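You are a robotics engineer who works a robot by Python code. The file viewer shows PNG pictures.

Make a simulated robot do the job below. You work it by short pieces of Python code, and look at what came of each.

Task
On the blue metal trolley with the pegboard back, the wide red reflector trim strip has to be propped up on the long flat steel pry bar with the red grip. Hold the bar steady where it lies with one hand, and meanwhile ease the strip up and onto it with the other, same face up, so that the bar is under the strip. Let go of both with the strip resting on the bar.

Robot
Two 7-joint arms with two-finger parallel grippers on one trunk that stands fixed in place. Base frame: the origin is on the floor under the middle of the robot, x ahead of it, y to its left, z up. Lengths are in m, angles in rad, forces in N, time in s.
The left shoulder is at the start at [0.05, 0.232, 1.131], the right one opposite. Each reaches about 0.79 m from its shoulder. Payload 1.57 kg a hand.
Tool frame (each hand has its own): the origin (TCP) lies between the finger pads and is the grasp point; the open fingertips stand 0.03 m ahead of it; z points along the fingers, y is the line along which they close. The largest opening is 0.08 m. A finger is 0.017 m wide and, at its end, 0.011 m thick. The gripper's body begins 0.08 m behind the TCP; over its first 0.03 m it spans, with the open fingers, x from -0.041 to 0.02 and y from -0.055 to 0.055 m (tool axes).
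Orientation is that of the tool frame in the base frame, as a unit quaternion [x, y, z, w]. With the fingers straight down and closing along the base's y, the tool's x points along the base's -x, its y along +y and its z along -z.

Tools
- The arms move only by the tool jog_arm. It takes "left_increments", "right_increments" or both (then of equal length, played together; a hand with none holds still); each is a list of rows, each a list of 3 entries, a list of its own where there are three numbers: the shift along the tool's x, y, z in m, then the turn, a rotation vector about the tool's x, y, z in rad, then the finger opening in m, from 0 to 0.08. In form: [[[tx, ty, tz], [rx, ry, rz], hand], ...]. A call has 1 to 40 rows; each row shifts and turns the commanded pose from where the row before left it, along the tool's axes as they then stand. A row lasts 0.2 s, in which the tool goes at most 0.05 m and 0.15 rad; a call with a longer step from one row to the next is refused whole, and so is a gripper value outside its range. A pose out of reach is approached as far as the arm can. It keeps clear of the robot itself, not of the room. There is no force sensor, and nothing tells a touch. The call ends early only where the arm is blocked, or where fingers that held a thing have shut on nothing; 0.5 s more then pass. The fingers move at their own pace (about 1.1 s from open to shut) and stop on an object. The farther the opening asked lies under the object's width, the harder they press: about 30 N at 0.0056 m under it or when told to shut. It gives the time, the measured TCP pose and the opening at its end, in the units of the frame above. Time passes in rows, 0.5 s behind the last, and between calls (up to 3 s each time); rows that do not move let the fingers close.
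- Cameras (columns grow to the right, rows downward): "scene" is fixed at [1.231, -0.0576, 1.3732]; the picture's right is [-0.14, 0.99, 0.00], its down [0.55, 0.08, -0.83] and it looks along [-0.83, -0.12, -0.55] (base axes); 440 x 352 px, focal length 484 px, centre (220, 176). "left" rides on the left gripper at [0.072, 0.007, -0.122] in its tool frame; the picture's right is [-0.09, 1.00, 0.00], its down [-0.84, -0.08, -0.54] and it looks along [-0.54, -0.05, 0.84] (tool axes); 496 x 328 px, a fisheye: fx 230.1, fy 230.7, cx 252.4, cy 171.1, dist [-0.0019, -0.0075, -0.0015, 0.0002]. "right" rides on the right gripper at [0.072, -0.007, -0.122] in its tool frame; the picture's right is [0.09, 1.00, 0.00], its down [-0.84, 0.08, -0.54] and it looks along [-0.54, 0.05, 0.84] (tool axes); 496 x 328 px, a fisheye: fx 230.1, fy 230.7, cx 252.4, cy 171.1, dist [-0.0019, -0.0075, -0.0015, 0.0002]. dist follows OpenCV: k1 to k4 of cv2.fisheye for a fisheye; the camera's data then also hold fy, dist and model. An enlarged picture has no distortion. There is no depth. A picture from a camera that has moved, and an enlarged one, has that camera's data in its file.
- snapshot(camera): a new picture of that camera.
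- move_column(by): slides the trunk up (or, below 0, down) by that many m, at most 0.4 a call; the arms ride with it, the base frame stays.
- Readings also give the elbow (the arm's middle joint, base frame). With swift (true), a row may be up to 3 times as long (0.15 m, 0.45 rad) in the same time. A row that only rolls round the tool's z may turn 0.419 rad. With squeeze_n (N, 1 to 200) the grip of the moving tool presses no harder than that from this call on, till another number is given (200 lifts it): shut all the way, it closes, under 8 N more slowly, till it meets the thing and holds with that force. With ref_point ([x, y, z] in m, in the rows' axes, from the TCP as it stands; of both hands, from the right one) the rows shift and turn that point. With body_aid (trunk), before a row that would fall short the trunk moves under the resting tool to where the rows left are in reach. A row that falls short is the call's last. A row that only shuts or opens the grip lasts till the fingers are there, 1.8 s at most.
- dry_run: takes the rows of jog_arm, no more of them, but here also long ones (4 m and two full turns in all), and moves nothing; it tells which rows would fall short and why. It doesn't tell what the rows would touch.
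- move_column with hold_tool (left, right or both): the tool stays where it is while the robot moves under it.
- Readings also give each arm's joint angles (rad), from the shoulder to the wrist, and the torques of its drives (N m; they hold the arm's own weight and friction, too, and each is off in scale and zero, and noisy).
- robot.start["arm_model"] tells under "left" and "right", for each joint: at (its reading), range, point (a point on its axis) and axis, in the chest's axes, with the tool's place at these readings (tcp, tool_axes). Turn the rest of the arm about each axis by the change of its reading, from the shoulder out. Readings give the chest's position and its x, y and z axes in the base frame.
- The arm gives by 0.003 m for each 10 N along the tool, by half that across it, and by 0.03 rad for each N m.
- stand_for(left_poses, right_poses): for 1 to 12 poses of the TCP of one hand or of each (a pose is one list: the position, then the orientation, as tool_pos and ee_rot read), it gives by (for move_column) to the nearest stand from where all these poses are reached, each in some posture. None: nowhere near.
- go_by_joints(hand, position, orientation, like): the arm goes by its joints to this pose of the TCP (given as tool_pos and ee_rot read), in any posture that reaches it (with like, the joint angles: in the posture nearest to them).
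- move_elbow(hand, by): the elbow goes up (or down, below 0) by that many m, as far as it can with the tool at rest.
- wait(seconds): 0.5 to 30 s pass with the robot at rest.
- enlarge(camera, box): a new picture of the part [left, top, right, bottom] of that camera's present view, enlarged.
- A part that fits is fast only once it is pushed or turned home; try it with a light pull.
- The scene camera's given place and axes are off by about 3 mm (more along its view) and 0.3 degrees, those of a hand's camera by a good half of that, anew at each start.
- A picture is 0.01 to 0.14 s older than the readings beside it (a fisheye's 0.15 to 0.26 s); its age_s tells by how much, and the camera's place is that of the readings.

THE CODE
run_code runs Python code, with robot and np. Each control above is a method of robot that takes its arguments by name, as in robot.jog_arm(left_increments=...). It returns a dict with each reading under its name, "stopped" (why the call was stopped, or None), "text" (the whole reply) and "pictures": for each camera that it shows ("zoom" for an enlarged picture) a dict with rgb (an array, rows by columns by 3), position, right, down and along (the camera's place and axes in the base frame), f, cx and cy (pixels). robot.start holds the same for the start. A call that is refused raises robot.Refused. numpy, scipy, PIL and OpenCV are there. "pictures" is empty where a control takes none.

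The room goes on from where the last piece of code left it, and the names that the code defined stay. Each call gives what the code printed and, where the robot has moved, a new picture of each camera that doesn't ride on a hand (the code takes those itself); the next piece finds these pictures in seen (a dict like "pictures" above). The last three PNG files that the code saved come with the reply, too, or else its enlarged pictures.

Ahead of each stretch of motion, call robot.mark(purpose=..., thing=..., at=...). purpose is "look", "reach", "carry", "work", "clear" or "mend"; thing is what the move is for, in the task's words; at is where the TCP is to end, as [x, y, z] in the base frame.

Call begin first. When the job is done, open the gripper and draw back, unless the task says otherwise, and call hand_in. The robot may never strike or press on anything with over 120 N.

Request:
begin()

```text
The code runs in /workdir/runs/start0.
time_s: 0.0
left_tool_pos: [0.4098, 0.0253, 1.1132]
left_ee_rot: [0.0, 1.0, 0.001, 0.0]
left_grip_width: 0.0799
left_joint angles: [1.778, 0.194, -1.185, 1.466, 1.747, -2.009, 1.351]
left_joint torques: [12.51, 0.47, 4.24, -0.57, 0.07, -0.03, -0.02]
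left_elbow: [0.3365, 0.27, 1.1999]
right_tool_pos: [0.4313, -0.3697, 1.097]
right_ee_rot: [0.0, 1.0, -0.001, -0.001]
right_grip_width: 0.0797
right_joint angles: [-0.442, 2.321, 0.478, 1.55, -0.902, 1.508, -2.836]
right_joint torques: [8.71, 5.78, 4.57, -3.1, 0.0, 0.06, 0.04]
right_elbow: [0.1545, -0.4374, 1.3123]
trunk travel left (down, up): [-0.3, 0.143]
chest position: [0.0006, 0.0005, 1.1318]
chest axes: [[1.0, 0.0002, 0.0], [-0.0002, 1.0, 0.0], [0.0, 0.0, 1.0]]
at 0 s; pictures: scene
```

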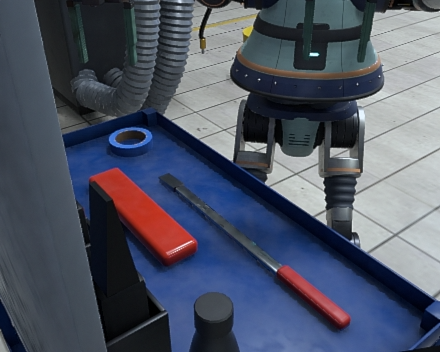

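```python
from PIL import Image
import json
print(robot.start['text'] if 'text' in robot.start else '')
print({k:v for k,v in robot.start.items() if k not in('pictures','text')})
P={}
for c in ['scene','left','right']:
    r=robot.snapshot(camera=c)
    p=r['pictures'][c]; P[c]=p
    print(c,{k:v for k,v in p.items() if k!='rgb'})
    im=Image.fromarray(p['rgb']); im.resize((im.width*2,im.height*2),Image.LANCZOS).save(f'{c}.png')
```

```text
time_s: 0.0
left_tool_pos: [0.4098, 0.0253, 1.1132]
left_ee_rot: [0.0, 1.0, 0.001, 0.0]
left_grip_width: 0.0799
left_joint angles: [1.778, 0.194, -1.185, 1.466, 1.747, -2.009, 1.351]
left_joint torques: [12.51, 0.47, 4.24, -0.57, 0.07, -0.03, -0.02]
left_elbow: [0.3365, 0.27, 1.1999]
right_tool_pos: [0.4313, -0.3697, 1.097]
right_ee_rot: [0.0, 1.0, -0.001, -0.001]
right_grip_width: 0.0797
right_joint angles: [-0.442, 2.321, 0.478, 1.55, -0.902, 1.508, -2.836]
right_joint torques: [8.71, 5.78, 4.57, -3.1, 0.0, 0.06, 0.04]
right_elbow: [0.1545, -0.4374, 1.3123]
trunk travel left (down, up): [-0.3, 0.143]
chest position: [0.0006, 0.0005, 1.1318]
chest axes: [[1.0, 0.0002, 0.0], [-0.0002, 1.0, 0.0], [0.0, 0.0, 1.0]]
{'stopped': None, 'time_s': 0.0, 'left_tool_pos': [0.4098, 0.0253, 1.1132], 'left_ee_rot': [0.0, 1.0, 0.001, 0.0], 'left_grip_width': 0.0799, 'left_joint angles': [1.778, 0.194, -1.185, 1.466, 1.747, -2.009, 1.351], 'left_joint torques': [12.51, 0.47, 4.24, -0.57, 0.07, -0.03, -0.02], 'left_elbow': [0.3365, 0.27, 1.1999], 'right_tool_pos': [0.4313, -0.3697, 1.097], 'right_ee_rot': [0.0, 1.0, -0.001, -0.001], 'right_grip_width': 0.0797, 'right_joint angles': [-0.442, 2.321, 0.478, 1.55, -0.902, 1.508, -2.836], 'right_joint torques': [8.71, 5.78, 4.57, -3.1, 0.0, 0.06, 0.04], 'right_elbow': [0.1545, -0.4374, 1.3123], 'trunk travel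 left (down, up)': [-0.3, 0.143], 'chest position': [0.0006, 0.0005, 1.1318], 'chest axes': [[1.0, 0.0002, 0.0], [-0.0002, 1.0, 0.0], [0.0, 0.0, 1.0]], 'arm_model': {'left': {'at': [1.77814, 0.1946, -1.1849, 1.4659, 1.74673, -2.00905, 1.35106], 'range': [[-1.15192, 2.96706], [-0.40143, 2.56563], [-2.56563, 2.56563], [0.03491, 2.51327], [-2.86234, 2.86234], [-2.00713, 2.00713], [-3.00197, 3.00197]], 'point': [[0.05, 0.1677, 0.0], [0.05, 0.2321, 0.0], [0.1348, 0.2492, 0.0178], [0.3347, 0.2708, 0.0676], [0.3716, 0.196, 0.1094], [0.41, 0.0247, 0.1916], [0.41, 0.0247, 0.1366]], 'axis': [[0.0, -1.0, 0.0], [-0.2058, 0.0, 0.9786], [-0.9601, -0.1933, -0.2019], [0.2619, -0.3693, -0.8916], [-0.1977, 0.8838, -0.4241], [-0.9759, -0.2183, 0.0001], [0.0001, -0.0002, 1.0]], 'slides': [False, False, False, False, False, False, False], 'tcp': [0.4099, 0.0248, -0.0184], 'tool_axes': [[-1.0, -0.0004, 0.0001], [-0.0004, 1.0, 0.0002], [-0.0001, 0.0002, -1.0]]}, 'right': {'at': [-0.4407, 2.32216, 0.47892, 1.55003, -0.90216, 1.50884, -2.83686], 'range': [[-1.15192, 2.96706], [-0.40143, 2.56563], [-2.56563, 2.56563], [0.03491, 2.51327], [-2.86234, 2.86234], [-2.00713, 2.00713], [-3.00197, 3.00197]], 'point': [[0.05, -0.1677, 0.0], [0.05, -0.2321, 0.0], [0.0757, -0.2967, 0.0545], [0.1547, -0.441, 0.1803], [0.247, -0.4285, 0.1871], [0.4315, -0.3705, 0.1753], [0.4315, -0.3704, 0.1203]], 'axis': [[0.0, -1.0, 0.0], [-0.9045, 0.0, 0.4266], [0.2912, -0.7308, 0.6174], [-0.1401, 0.6058, 0.7832], [0.9522, 0.2993, -0.0612], [-0.2999, 0.954, 0.0], [0.0007, 0.0002, -1.0]], 'slides': [False, False, False, False, False, False, False], 'tcp': [0.4316, -0.3704, -0.0347], 'tool_axes': [[-1.0, 0.0002, -0.0007], [0.0002, 1.0, 0.0002], [0.0007, 0.0002, -1.0]]}}}
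scene {'position': array([ 1.231 , -0.0576,  1.3732]), 'right': array([-0.1381,  0.9904,  0.    ]), 'down': array([ 0.5456,  0.0761, -0.8346]), 'along': array([-0.8266, -0.1153, -0.5508]), 'f': 483.6, 'cx': 220.0, 'cy': 176.0, 'age_s': 0.061}
left {'position': array([0.3388, 0.0338, 1.2336]), 'right': array([0.0923, 0.9957, 0.0015]), 'down': array([ 0.8369, -0.0784,  0.5416]), 'along': array([ 0.5394, -0.0487, -0.8406]), 'f': 230.1, 'cx': 252.4, 'cy': 171.1, 'fy': 230.7, 'dist': array([-0.0019, -0.0075, -0.0015,  0.0002]), 'model': 'fisheye', 'age_s': 0.171}
right {'position': array([ 0.3598, -0.3758,  1.2197]), 'right': array([-0.0901,  0.996 , -0.0011]), 'down': array([0.8369, 0.0763, 0.542 ]), 'along': array([ 0.5399,  0.0479, -0.8404]), 'f': 230.1, 'cx': 252.4, 'cy': 171.1, 'fy': 230.7, 'dist': array([-0.0019, -0.0075, -0.0015,  0.0002]), 'model': 'fisheye', 'age_s': 0.202}
at 0 s; pictures: scene.png, left.png, right.png
```

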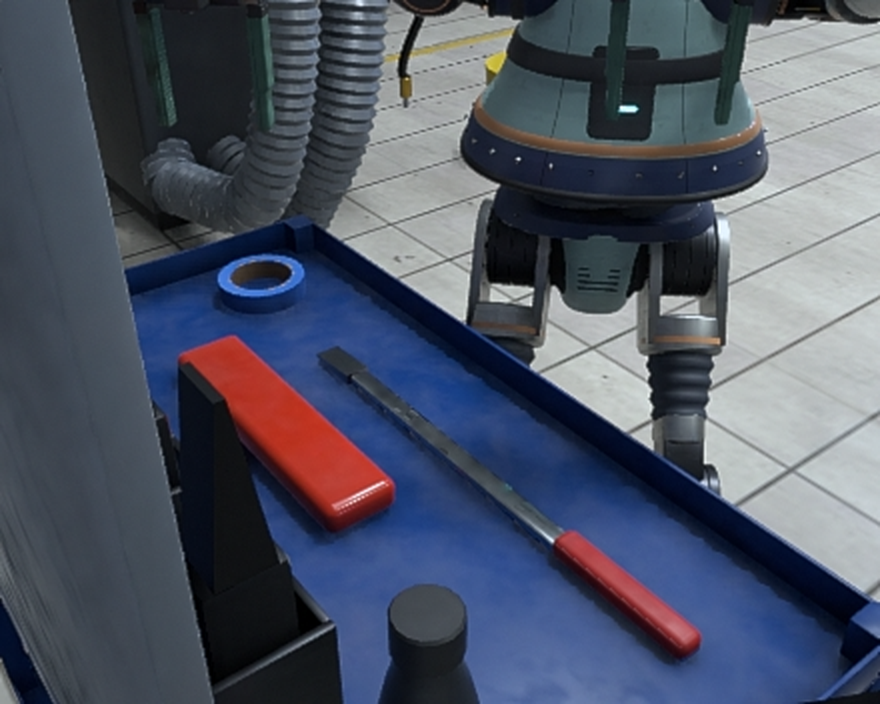

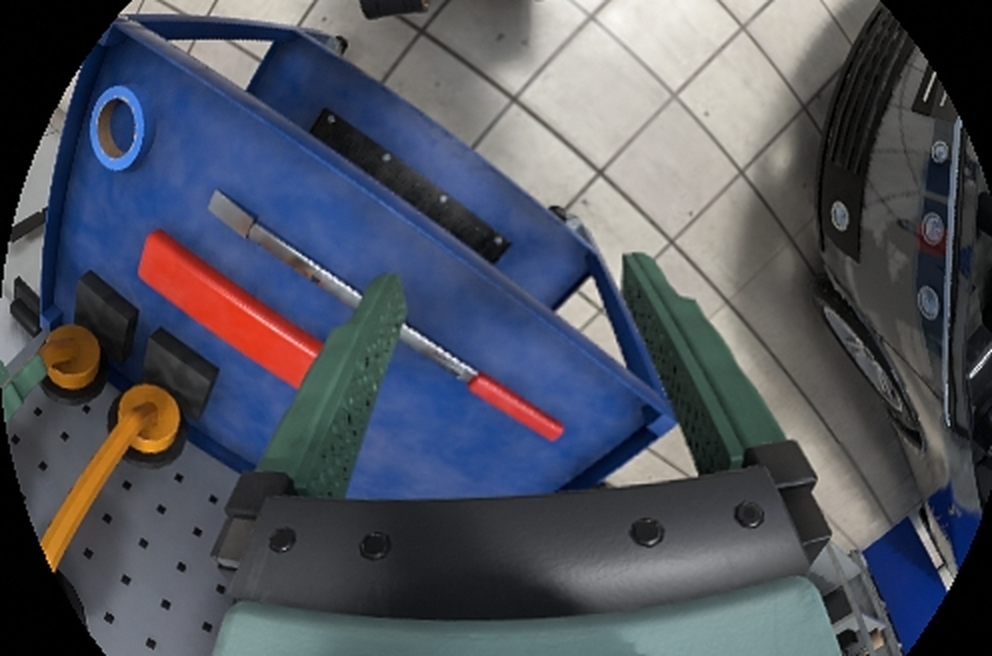

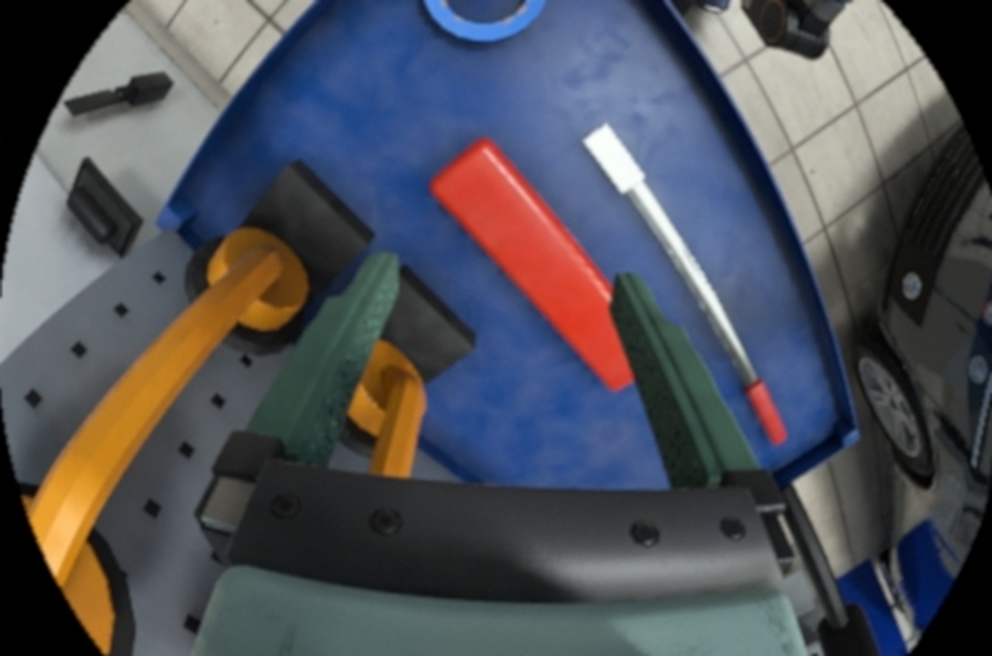

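```python
Z={}
def zoom(cam,box,name):
    r=robot.enlarge(camera=cam,box=box); p=r['pictures']['zoom']; Z[name]=p
    Image.fromarray(p['rgb']).save(name+'.png'); print(name,p['rgb'].shape,{k:v for k,v in p.items() if k!='rgb'}); return p
zoom('scene',[70,140,230,290],'s1')
zoom('scene',[230,220,380,350],'s2')
zoom('right',[190,40,350,210],'r1')
```

```text
s1 (352, 440, 3) {'position': array([ 1.231 , -0.0576,  1.3732]), 'right': array([-0.1381,  0.9904,  0.    ]), 'down': array([ 0.5456,  0.0761, -0.8346]), 'along': array([-0.8266, -0.1153, -0.5508]), 'f': 1134.7, 'cx': 384.3, 'cy': 84.5, 'age_s': 0.061}
s2 (352, 440, 3) {'position': array([ 1.231 , -0.0576,  1.3732]), 'right': array([-0.1381,  0.9904,  0.    ]), 'down': array([ 0.5456,  0.0761, -0.8346]), 'along': array([-0.8266, -0.1153, -0.5508]), 'f': 1309.3, 'cx': -10.2, 'cy': -119.1, 'age_s': 0.061}
r1 (496, 496, 3) {'position': array([ 0.3598, -0.3758,  1.2197]), 'right': array([-0.0901,  0.996 , -0.0011]), 'down': array([0.8369, 0.0763, 0.542 ]), 'along': array([ 0.5399,  0.0479, -0.8404]), 'f': 568.7, 'cx': 190.8, 'cy': 392.6, 'age_s': 0.202}
at 0 s; pictures: s1.png, s2.png, r1.png
```

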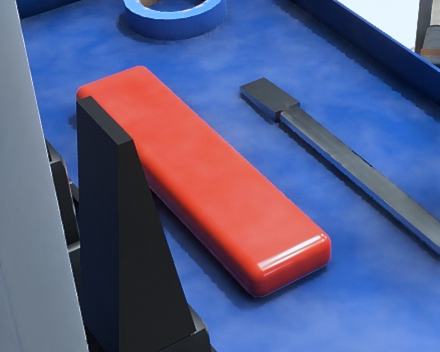

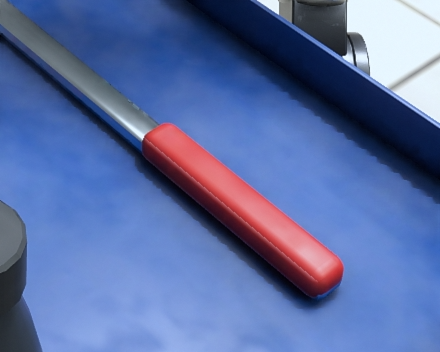

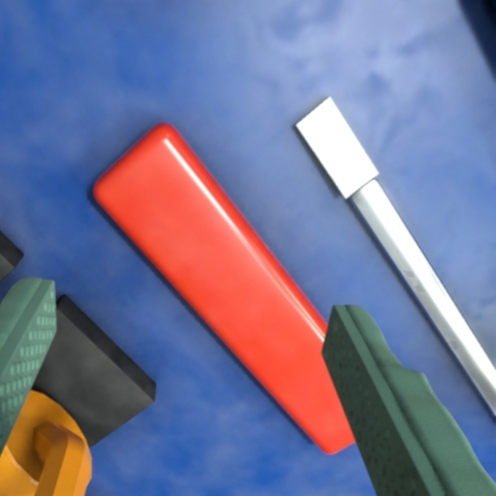

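```python
def big(name,s=2):
    im=Image.fromarray(Z[name]['rgb']); im.resize((im.width*s,im.height*s),Image.LANCZOS).save(name+'.png')
zoom('left',[50,70,190,210],'l1');big('l1')
zoom('left',[190,140,300,240],'l2');big('l2')
zoom('scene',[145,160,225,224],'s3');big('s3')
```

```text
l1 (496, 496, 3) {'position': array([0.3388, 0.0338, 1.2336]), 'right': array([0.0923, 0.9957, 0.0015]), 'down': array([ 0.8369, -0.0784,  0.5416]), 'along': array([ 0.5394, -0.0487, -0.8406]), 'f': 453.8, 'cx': 623.0, 'cy': 349.1, 'age_s': 0.171}
l2 (496, 496, 3) {'position': array([0.3388, 0.0338, 1.2336]), 'right': array([0.0923, 0.9957, 0.0015]), 'down': array([ 0.8369, -0.0784,  0.5416]), 'along': array([ 0.5394, -0.0487, -0.8406]), 'f': 984.4, 'cx': 282.4, 'cy': 160.4, 'age_s': 0.171}
s3 (352, 440, 3) {'position': array([ 1.231 , -0.0576,  1.3732]), 'right': array([-0.1381,  0.9904,  0.    ]), 'down': array([ 0.5456,  0.0761, -0.8346]), 'along': array([-0.8266, -0.1153, -0.5508]), 'f': 2659.6, 'cx': 412.5, 'cy': 88.0, 'age_s': 0.061}
at 0 s; pictures: l1.png, l2.png, s3.png
```

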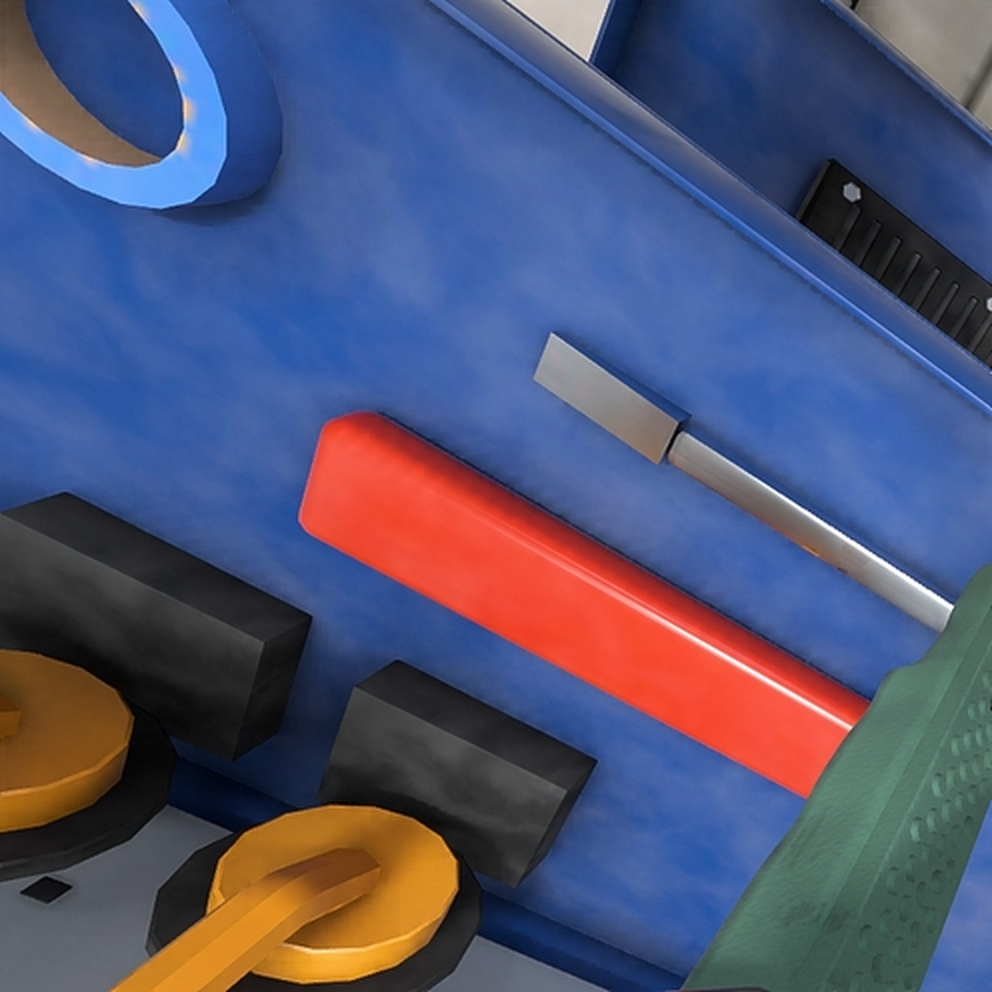

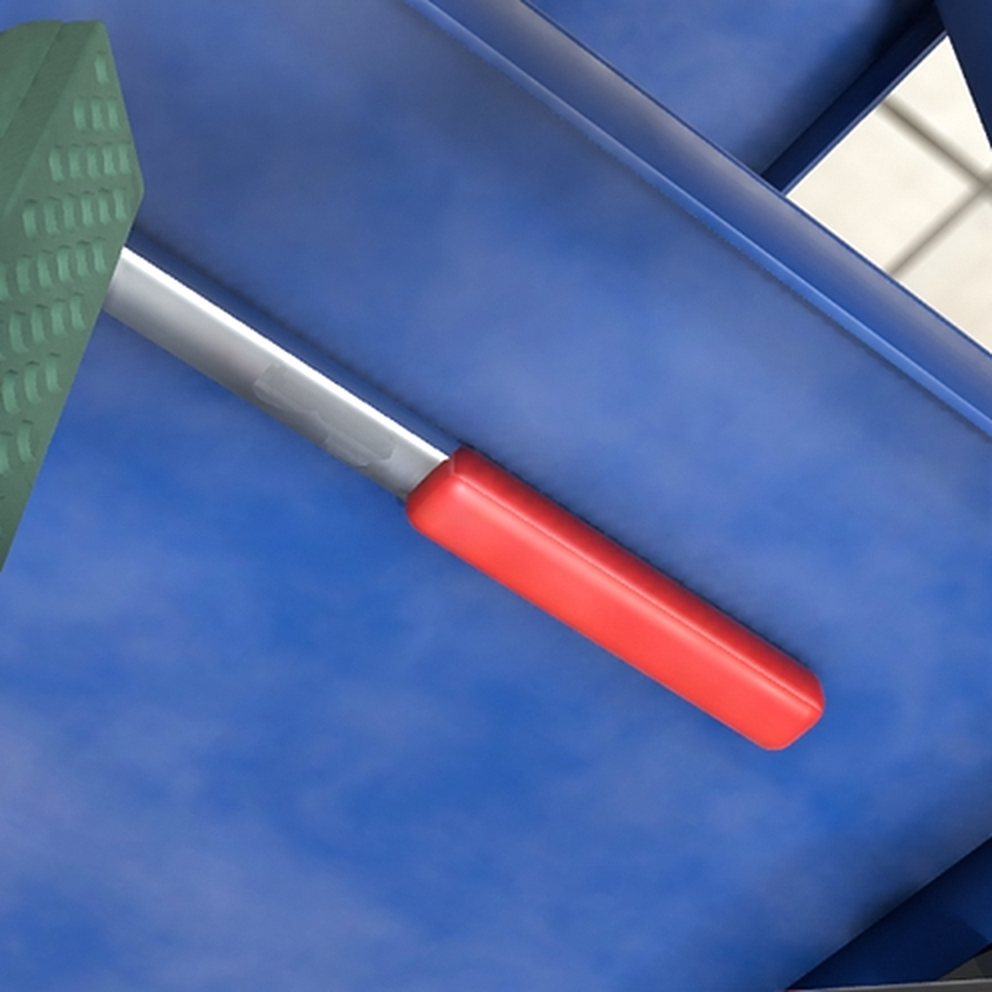

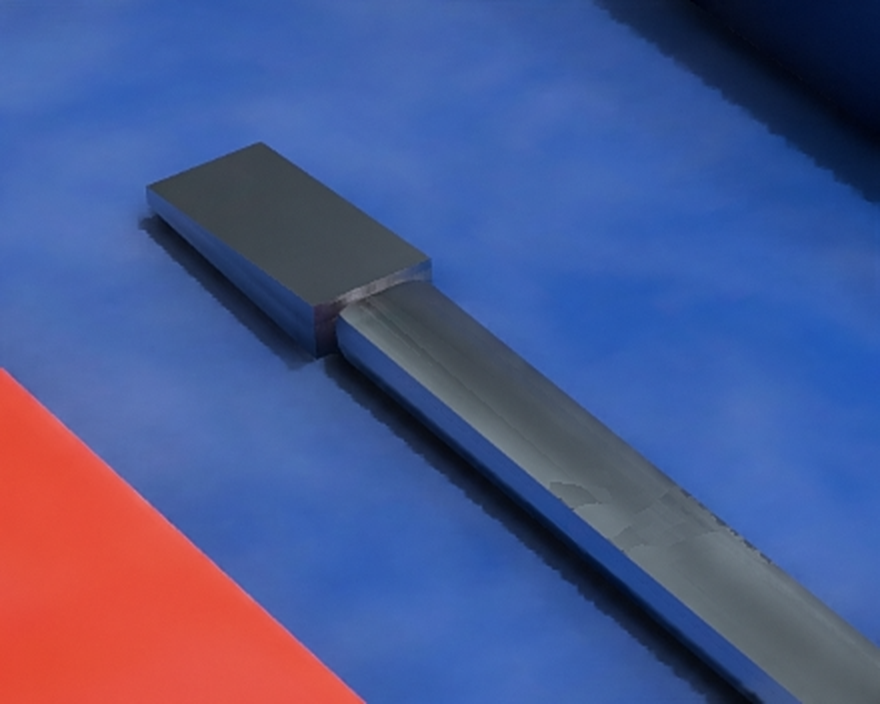

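```python
import cv2
def ray(p,u,v):
    if p.get('model')=='fisheye':
        K=np.array([[p['f'],0,p['cx']],[0,p['fy'],p['cy']],[0,0,1]])
        x,y=cv2.fisheye.undistortPoints(np.array([[[u,v]]],float),K,np.array(p['dist'],float))[0,0]
    else:
        x=(u-p['cx'])/p['f']; y=(v-p['cy'])/p['f']
    d=np.array(p['along'])+x*np.array(p['right'])+y*np.array(p['down'])
    return np.array(p['position']),d/np.linalg.norm(d)
def tri(obs):
    A=np.zeros((3,3));b=np.zeros(3);R=[ray(*o) for o in obs]
    for o,d in R:
        M=np.eye(3)-np.outer(d,d);A+=M;b+=M@o
    X=np.linalg.solve(A,b)
    return X,[round(float(np.linalg.norm(np.cross(X-o,d))),4) for o,d in R]
def onz(p,u,v,z):
    o,d=ray(p,u,v); return o+d*(z-o[2])/d[2]
def proj(p,X):
    X=np.atleast_2d(X)-np.array(p['position'])
    c=np.stack([X@p['right'],X@p['down'],X@p['along']],1)
    if p.get('model')=='fisheye':
        r=np.hypot(c[:,0],c[:,1]);th=np.arctan2(r,c[:,2]);k=p['dist']
        td=th*(1+k[0]*th**2+k[1]*th**4+k[2]*th**6+k[3]*th**8)
        return np.stack([p['cx']+p['f']*td*c[:,0]/r,p['cy']+p['fy']*td*c[:,1]/r],1)
    return np.stack([p['cx']+p['f']*c[:,0]/c[:,2],p['cy']+p['f']*c[:,1]/c[:,2]],1)
np.set_printoptions(precision=4,suppress=True)
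for n,s,l,r in [('A',(147,187),(533,379),(296,125)),('B',(261,142),(552,332),(330,96)),('C',(430,259),(680,424),(379,174)),('D',(315,307),(660,463),(346,199))]:
    print(n,tri([(Z['s3'],s[0]/2,s[1]/2),(Z['l1'],l[0]/2,l[1]/2),(Z['r1'],*r)]))
zoom('scene',[140,215,220,279],'s4');big('s4')
zoom('scene',[75,150,155,214],'s5');big('s5')
zoom('scene',[265,255,365,335],'s6');big('s6')
```

```text
A (array([ 0.4089, -0.3014,  0.8083]), [0.003, 0.0036, 0.0009])
B (array([ 0.3903, -0.283 ,  0.8081]), [0.0034, 0.0038, 0.0008])
C (array([ 0.4334, -0.2404,  0.8138]), [0.0035, 0.004, 0.0009])
D (array([ 0.4511, -0.2584,  0.8132]), [0.0036, 0.0041, 0.0008])
s4 (352, 440, 3) {'position': array([ 1.231 , -0.0576,  1.3732]), 'right': array([-0.1381,  0.9904,  0.    ]), 'down': array([ 0.5456,  0.0761, -0.8346]), 'along': array([-0.8266, -0.1153, -0.5508]), 'f': 2659.6, 'cx': 440.0, 'cy': -214.5, 'age_s': 0.061}
s5 (352, 440, 3) {'position': array([ 1.231 , -0.0576,  1.3732]), 'right': array([-0.1381,  0.9904,  0.    ]), 'down': array([ 0.5456,  0.0761, -0.8346]), 'along': array([-0.8266, -0.1153, -0.5508]), 'f': 2659.6, 'cx': 797.5, 'cy': 143.0, 'age_s': 0.061}
s6 (352, 440, 3) {'position': array([ 1.231 , -0.0576,  1.3732]), 'right': array([-0.1381,  0.9904,  0.    ]), 'down': array([ 0.5456,  0.0761, -0.8346]), 'along': array([-0.8266, -0.1153, -0.5508]), 'f': 2127.6, 'cx': -198.0, 'cy': -347.6, 'age_s': 0.061}
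at 0 s; pictures: s4.png, s5.png, s6.png
```

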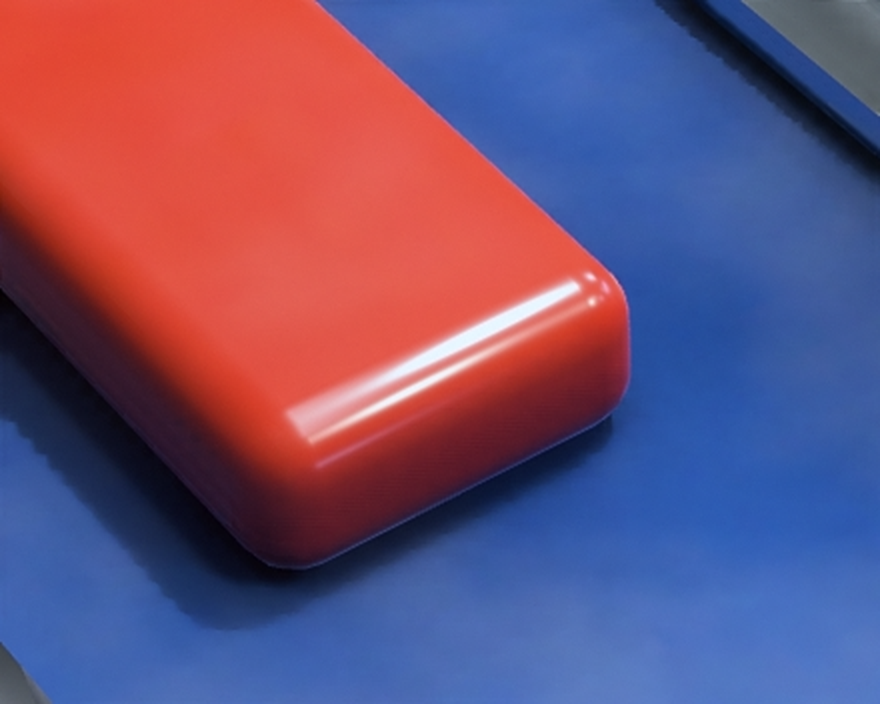

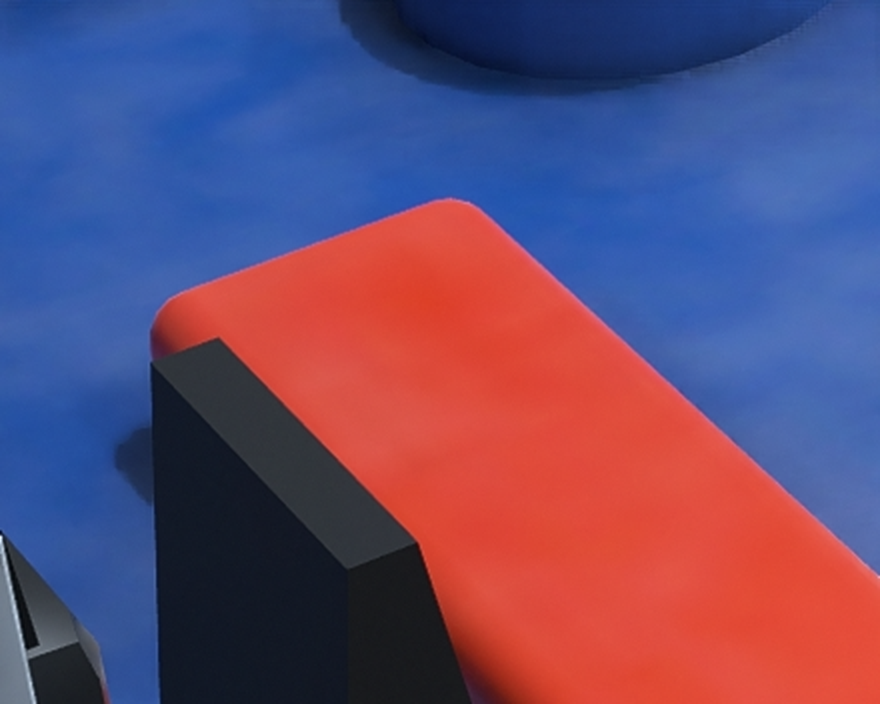

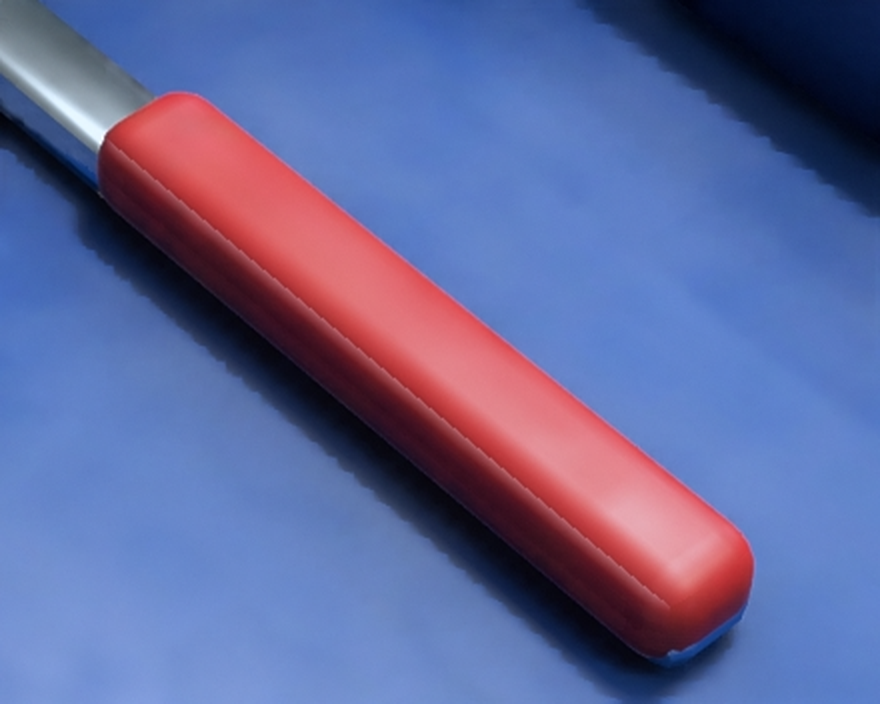

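```python
from scipy.optimize import least_squares
from scipy.spatial.transform import Rotation as Rot
from scipy.spatial import ConvexHull
zoom('right',[355,175,410,235],'r2')
def redmask(p):
    a=p['rgb'].astype(int); return ((a[...,0]>a[...,2]+5)&(a[...,0]>a[...,1]*1.45)&(a[...,0]>50)).astype(np.uint8)
def edgepts(p,seed=None,step=4):
    m=redmask(p); n,lab,st,_=cv2.connectedComponentsWithStats(m)
    k=1+np.argmax(st[1:,4]) if seed is None else lab[seed[1],seed[0]]
    m=(lab==k).astype(np.uint8)
    c=max(cv2.findContours(m,cv2.RETR_EXTERNAL,cv2.CHAIN_APPROX_NONE)[0],key=len)[:,0].astype(float)
    a=p['rgb'].astype(int);H,W=m.shape;out=[]
    for i in range(0,len(c),step):
        t=c[(i+4)%len(c)]-c[i-4];t/=np.linalg.norm(t)+1e-9;nn=np.array([-t[1],t[0]])
        q=np.round(c[i]+nn*5).astype(int)
        if not(2<c[i][0]<W-3 and 2<c[i][1]<H-3 and 0<=q[0]<W and 0<=q[1]<H):continue
        if m[q[1],q[0]]: continue
        r,g,b=a[q[1],q[0]]
        if b>g*1.2 and b>r*1.3 and b>45: out.append(c[i]+.5*nn)
    return np.array(out)
dirs=np.array([[np.cos(a)*np.cos(e),np.sin(a)*np.cos(e),np.sin(e)] for a in np.linspace(0,np.pi/2,5) for e in np.linspace(0,np.pi/2,5)])
def rbox(q,R=None):
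    x,y,z,yaw,L,W,H,r=q[:8]
    pts=np.concatenate([(np.array([L/2-r,W/2-r,H/2-r])+r*dirs)*[sx,sy,sz] for sx in(1,-1) for sy in(1,-1) for sz in(1,-1)])
    R=Rot.from_euler('z',yaw) if R is None else R
    return R.apply(pts)+[x,y,z]
def sil(p,X,e):
    h=ConvexHull(proj(p,X)); return (e@h.equations[:,:2].T+h.equations[:,2]).max(1)
def adj(p,c):
    R=Rot.from_rotvec(c[3:]);q=dict(p);q['position']=np.array(p['position'])+c[:3]
    for k in('right','down','along'):q[k]=R.apply(p[k])
    return q
E={n:edgepts(Z[n]) for n in['s1','s4','s5','l1','r1','s6','l2','r2']}
print({n:len(e) for n,e in E.items()})
corn=[((147,187),(533,379),(296,125)),((261,142),(552,332),(330,96)),((430,259),(680,424),(379,174)),((315,307),(660,463),(346,199))]
def res(v):
    C={'s':v[16:22],'l':v[22:28],'r':v[28:34]};o=[]
    for n in E:
        X=rbox(v[:8]) if n in['s1','s4','s5','l1','r1'] else rbox(v[8:16])
        o.append(sil(adj(Z[n],C[n[0]]),X,E[n])/3)
    for i,(s,l,r) in enumerate(corn):
        X=v[34+3*i:37+3*i]
        o+=[proj(adj(Z['s3'],C['s']),X)[0]-np.array(s)/2,proj(adj(Z['l1'],C['l']),X)[0]-np.array(l)/2,proj(adj(Z['r1'],C['r']),X)[0]-r]
    o+=[C['s'][:3]/.003,C['s'][3:]/.005,C['l'][:3]/.002,C['l'][3:]/.004,C['r'][:3]/.002,C['r'][3:]/.004]
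    return np.concatenate(o)
v0=np.r_[.54,-.27,.81,.78,.23,.055,.022,.005, .65,-.02,.81,.78,.13,.025,.018,.005,np.zeros(18),.4089,-.3014,.8083,.39,-.283,.808,.433,-.24,.814,.451,-.258,.813]
s=least_squares(res,v0,loss='soft_l1',x_scale=.01);v=s.x
print('strip',v[:8]);print('grip',v[8:16]);print(v[16:34].reshape(3,6));print(v[34:].reshape(4,3));print(np.std(s.fun))
```

```text
r2 (496, 496, 3) {'position': array([ 0.3598, -0.3758,  1.2197]), 'right': array([-0.0901,  0.996 , -0.0011]), 'down': array([0.8369, 0.0763, 0.542 ]), 'along': array([ 0.5399,  0.0479, -0.8404]), 'f': 1338.1, 'cx': -640.4, 'cy': 6.0, 'age_s': 0.202}
{'s1': 95, 's4': 91, 's5': 96, 'l1': 144, 'r1': 144, 's6': 99, 'l2': 105, 'r2': 100}
strip [ 0.5391 -0.3061  0.8187  0.7844  0.2814  0.0533  0.0074 -0.0069]
grip [0.7018 0.0122 0.8146 0.7864 0.1389 0.0259 0.0194 0.0083]
[[ 0.0005  0.0019  0.0011 -0.0007 -0.001  -0.0027]
 [-0.0002 -0.0016  0.0003 -0.0041  0.0015 -0.0036]
 [-0.      0.0005 -0.0008  0.0036 -0.0008  0.0017]]
[[ 0.408  -0.3     0.8104]
 [ 0.3895 -0.2818  0.8102]
 [ 0.4324 -0.2395  0.8157]
 [ 0.4502 -0.2575  0.8154]]
0.3104281086843998
at 0 s; pictures: r2.png
```

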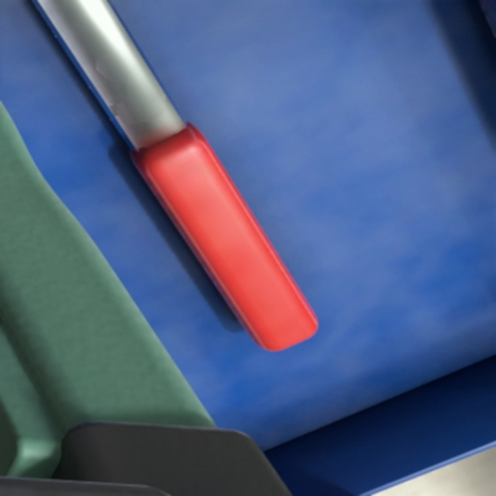

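```python
v0=v.copy();v0[:8]=[.539,-.306,.817,.785,.29,.06,.024,.006]
lo=np.full(len(v0),-np.inf);lo[7]=.001;lo[15]=.001
s=least_squares(res,v0,loss='soft_l1',x_scale=.01,bounds=(lo,np.inf));v=s.x
print('strip',v[:8]);print('grip',v[8:16]);print(v[16:34].reshape(3,6));print(v[34:].reshape(4,3));print(np.std(s.fun))
CC={'s':v[16:22].copy(),'l':v[22:28].copy(),'r':v[28:34].copy()}
STRIP=v[:8].copy();GRIP=v[8:16].copy()
# top-down rectified views
def ortho(p,z,x0=.2,x1=1.0,y0=-.7,y1=.25,s=1000):
    xs=np.arange(x1,x0,-1/s);ys=np.arange(y1,y0,-1/s)
    X,Y=np.meshgrid(xs,ys,indexing='ij');uv=proj(p,np.stack([X.ravel(),Y.ravel(),np.full(X.size,z)],1)).reshape(*X.shape,2).astype(np.float32)
    im=cv2.remap(p['rgb'],uv[...,0],uv[...,1],cv2.INTER_CUBIC)
    for x in np.arange(np.ceil(x0*10)/10,x1,.1):
        r=int(round((x1-x)*s));cv2.line(im,(0,r),(im.shape[1],r),(255,255,0),1);cv2.putText(im,f'{x:.1f}',(0,r-2),0,.45,(255,255,0))
    for y in np.arange(np.ceil(y0*10)/10,y1,.1):
        c=int(round((y1-y)*s));cv2.line(im,(c,0),(c,im.shape[0]),(255,255,0),1);cv2.putText(im,f'{y:.1f}',(c,12),0,.45,(255,255,0))
    return im
for c in P: Image.fromarray(ortho(adj(P[c],CC[c[0]]),.806)).save('o_'+c+'.png')
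```

```text
strip [ 0.5394 -0.3045  0.8192  0.7859  0.2988  0.0703  0.0295  0.0109]
grip [0.7015 0.0129 0.8148 0.7865 0.139  0.0259 0.0194 0.0083]
[[ 0.0011  0.0011  0.0011  0.0016 -0.     -0.0031]
 [-0.0004 -0.0026  0.0002 -0.0021  0.0014 -0.0012]
 [-0.0001  0.0014 -0.0007  0.0043 -0.      0.0011]]
[[ 0.408  -0.2992  0.8107]
 [ 0.3894 -0.2809  0.8106]
 [ 0.4323 -0.2387  0.816 ]
 [ 0.4501 -0.2567  0.8157]]
0.20171743963789146
at 0 s; pictures: o_scene.png, o_left.png, o_right.png
```

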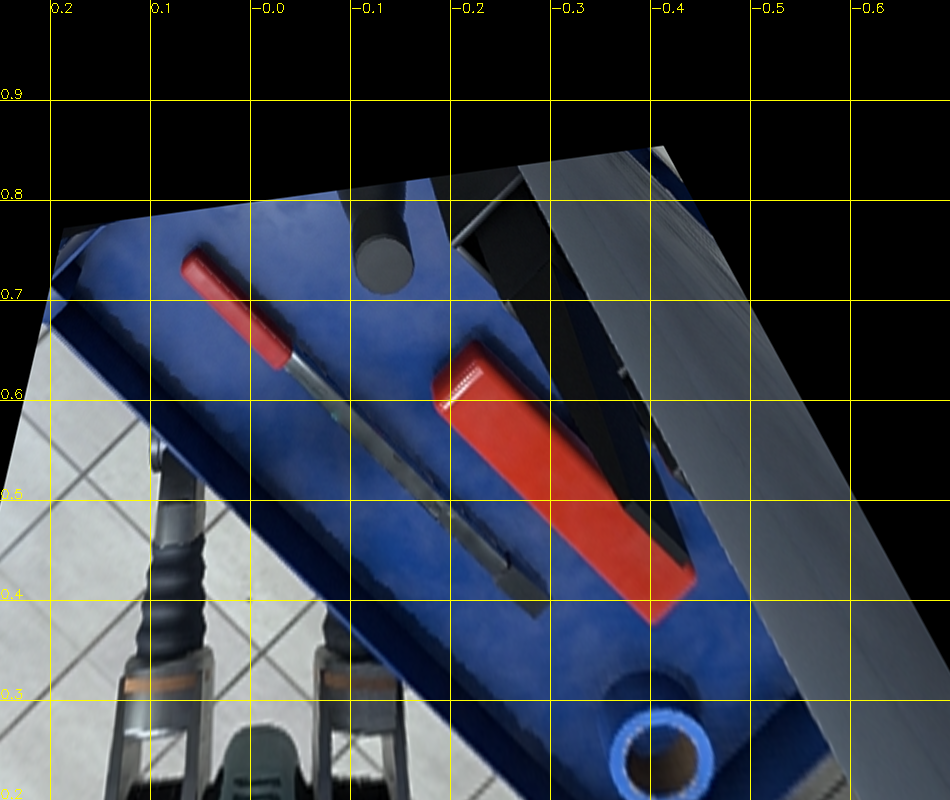

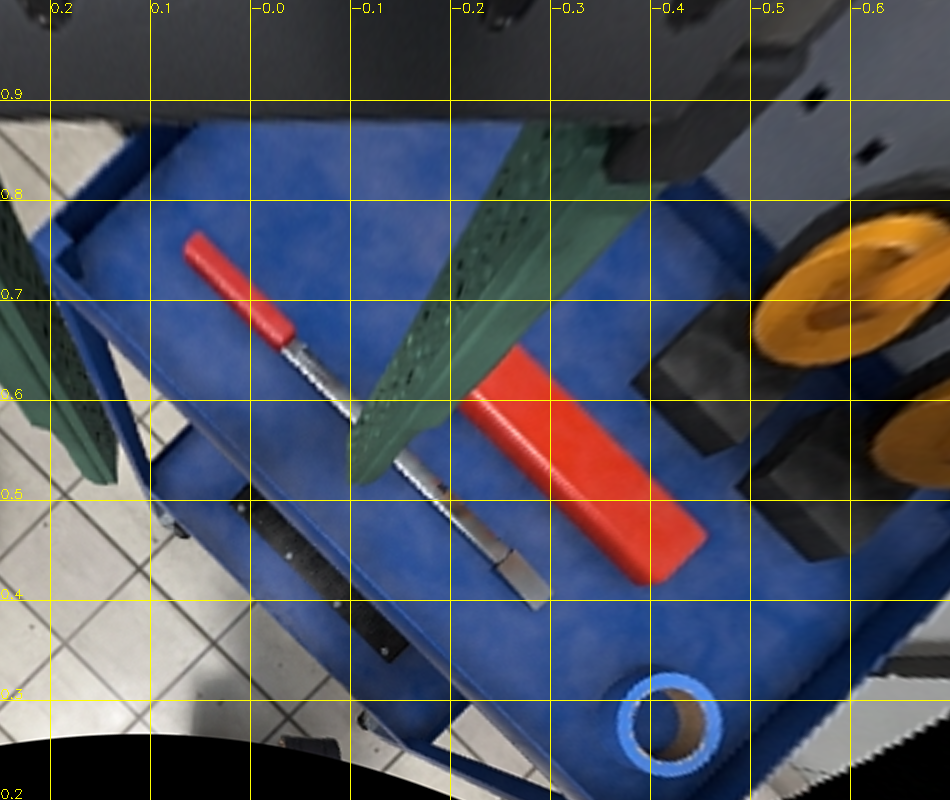

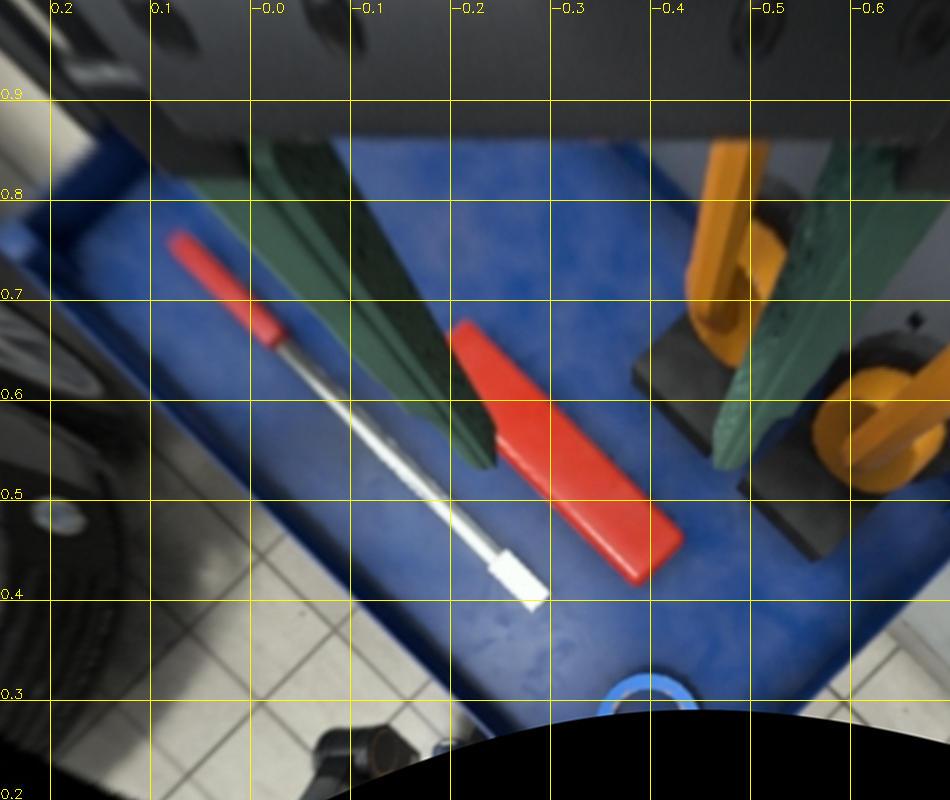

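```python
st=robot.start
def pose(r,h): return np.array(r[h+'_tool_pos']),Rot.from_quat(r[h+'_ee_rot'])
pl,Rl=pose(st,'left')
zoom('left',[110,125,240,255],'lf1');zoom('left',[290,115,420,245],'lf2')
ims=[]
for n,y in(('lf1',-.04),('lf2',.04)):
    xs=np.arange(-.04,.04,.0002);zs=np.arange(-.09,.045,.0002)
    ZZ,XX=np.meshgrid(zs,xs,indexing='ij')
    uv=proj(Z[n],Rl.apply(np.stack([XX.ravel(),np.full(XX.size,y),ZZ.ravel()],1))+pl).reshape(*XX.shape,2).astype(np.float32)
    im=cv2.remap(Z[n]['rgb'],uv[...,0],uv[...,1],cv2.INTER_CUBIC)
    for k in range(0,im.shape[0],50): cv2.line(im,(0,k),(400,k),(255,255,0),1);cv2.putText(im,f'{zs[k]:.2f}',(0,k-2),0,.4,(255,255,0))
    for k in range(0,400,50): cv2.line(im,(k,0),(k,700),(255,255,0) if k!=200 else (255,0,0),1)
    ims.append(im)
Image.fromarray(np.hstack(ims)).save('fing.png')
zoom('scene',[60,0,160,80],'sf');big('sf')
zoom('scene',[235,230,305,286],'s7');big('s7')
```

```text
lf1 (496, 496, 3) {'position': array([0.3388, 0.0338, 1.2336]), 'right': array([0.0923, 0.9957, 0.0015]), 'down': array([ 0.8369, -0.0784,  0.5416]), 'along': array([ 0.5394, -0.0487, -0.8406]), 'f': 706.4, 'cx': 534.1, 'cy': 173.7, 'age_s': 0.171}
lf2 (496, 496, 3) {'position': array([0.3388, 0.0338, 1.2336]), 'right': array([0.0923, 0.9957, 0.0015]), 'down': array([ 0.8369, -0.0784,  0.5416]), 'along': array([ 0.5394, -0.0487, -0.8406]), 'f': 638.7, 'cx': -105.5, 'cy': 214.0, 'age_s': 0.171}
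sf (352, 440, 3) {'position': array([ 1.231 , -0.0576,  1.3732]), 'right': array([-0.1381,  0.9904,  0.    ]), 'down': array([ 0.5456,  0.0761, -0.8346]), 'along': array([-0.8266, -0.1153, -0.5508]), 'f': 2127.6, 'cx': 704.0, 'cy': 774.4, 'age_s': 0.061}
s7 (352, 440, 3) {'position': array([ 1.231 , -0.0576,  1.3732]), 'right': array([-0.1381,  0.9904,  0.    ]), 'down': array([ 0.5456,  0.0761, -0.8346]), 'along': array([-0.8266, -0.1153, -0.5508]), 'f': 3039.5, 'cx': -94.3, 'cy': -339.4, 'age_s': 0.061}
at 0 s; pictures: fing.png, sf.png, s7.png
```

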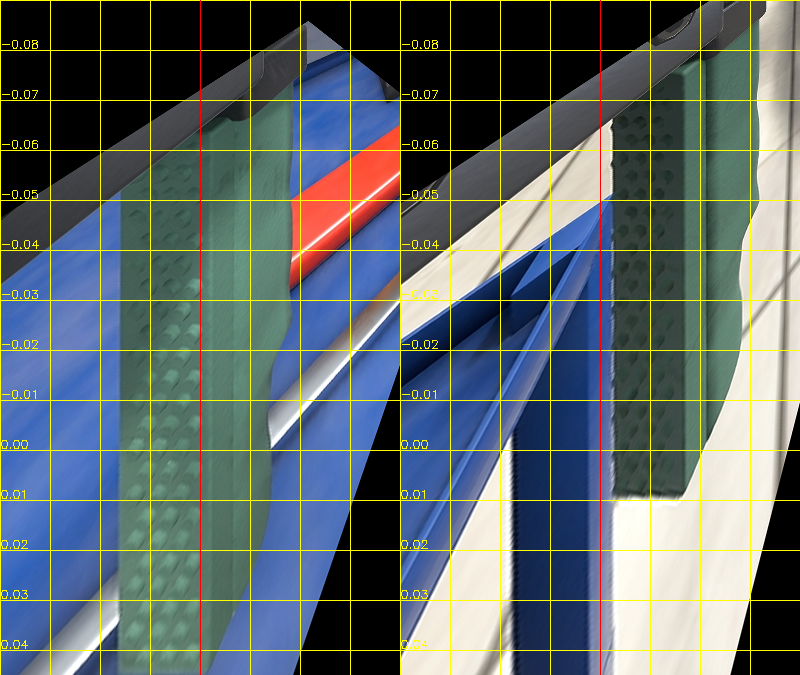

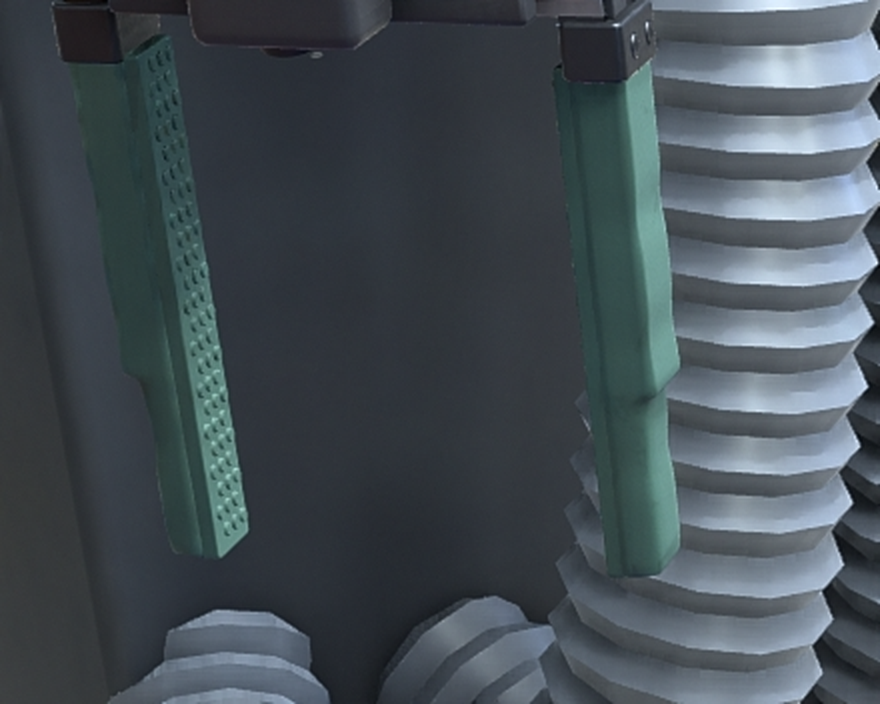

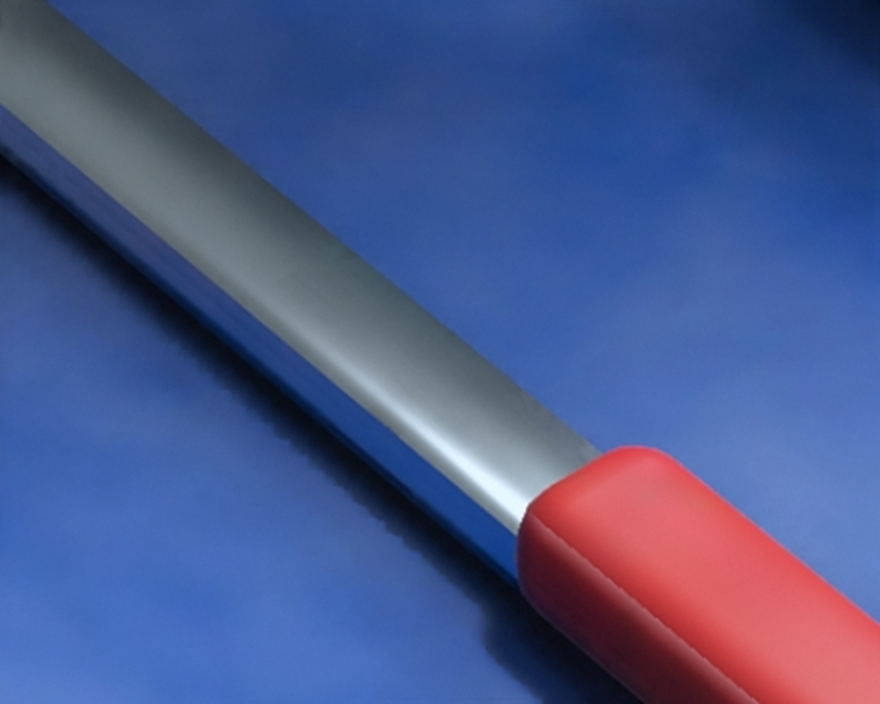

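```python
pr,Rr=pose(st,'right')
def tipcorners(p,R,s,g=.08):
    return R.apply(np.array([[.0085,s*g/2,.03],[-.0085,s*g/2,.03],[-.0085,s*g/2,-.05],[.0085,s*g/2,-.05]]))+p
def tile(names,polys,fn,s=1):
    ims=[]
    for n,pp in zip(names,polys):
        im=cv2.resize(Z[n]['rgb'],None,fx=s,fy=s,interpolation=cv2.INTER_CUBIC)
        for q in pp: cv2.polylines(im,[np.round(q*s*16).astype(np.int32)],True,(255,255,0),1,cv2.LINE_AA,4)
        ims.append(im)
    Image.fromarray(np.hstack(ims)).save(fn)
import io,contextlib
def qz(*a):
    r=robot.enlarge(camera=a[0],box=a[1]); Z[a[2]]=r['pictures']['zoom']; return Z[a[2]]
qz('left',[155,125,225,195],'lt1');qz('left',[295,115,365,185],'lt2')
qz('right',[155,115,225,185],'rt1');qz('right',[290,125,360,195],'rt2')
qz('scene',[295,10,375,74],'sf2')
tile(['lt1','lt2'],[[proj(Z['lt1'],tipcorners(pl,Rl,-1))],[proj(Z['lt2'],tipcorners(pl,Rl,1))]],'a.png')
tile(['rt1','rt2'],[[proj(Z['rt1'],tipcorners(pr,Rr,-1))],[proj(Z['rt2'],tipcorners(pr,Rr,1))]],'b.png')
tile(['sf','sf2'],[[proj(Z['sf'],tipcorners(pr,Rr,s)) for s in(-1,1)],[proj(Z['sf2'],tipcorners(pl,Rl,s)) for s in(-1,1)]],'c.png',2)
```

```text
at 0 s; pictures: a.png, b.png, c.png
```

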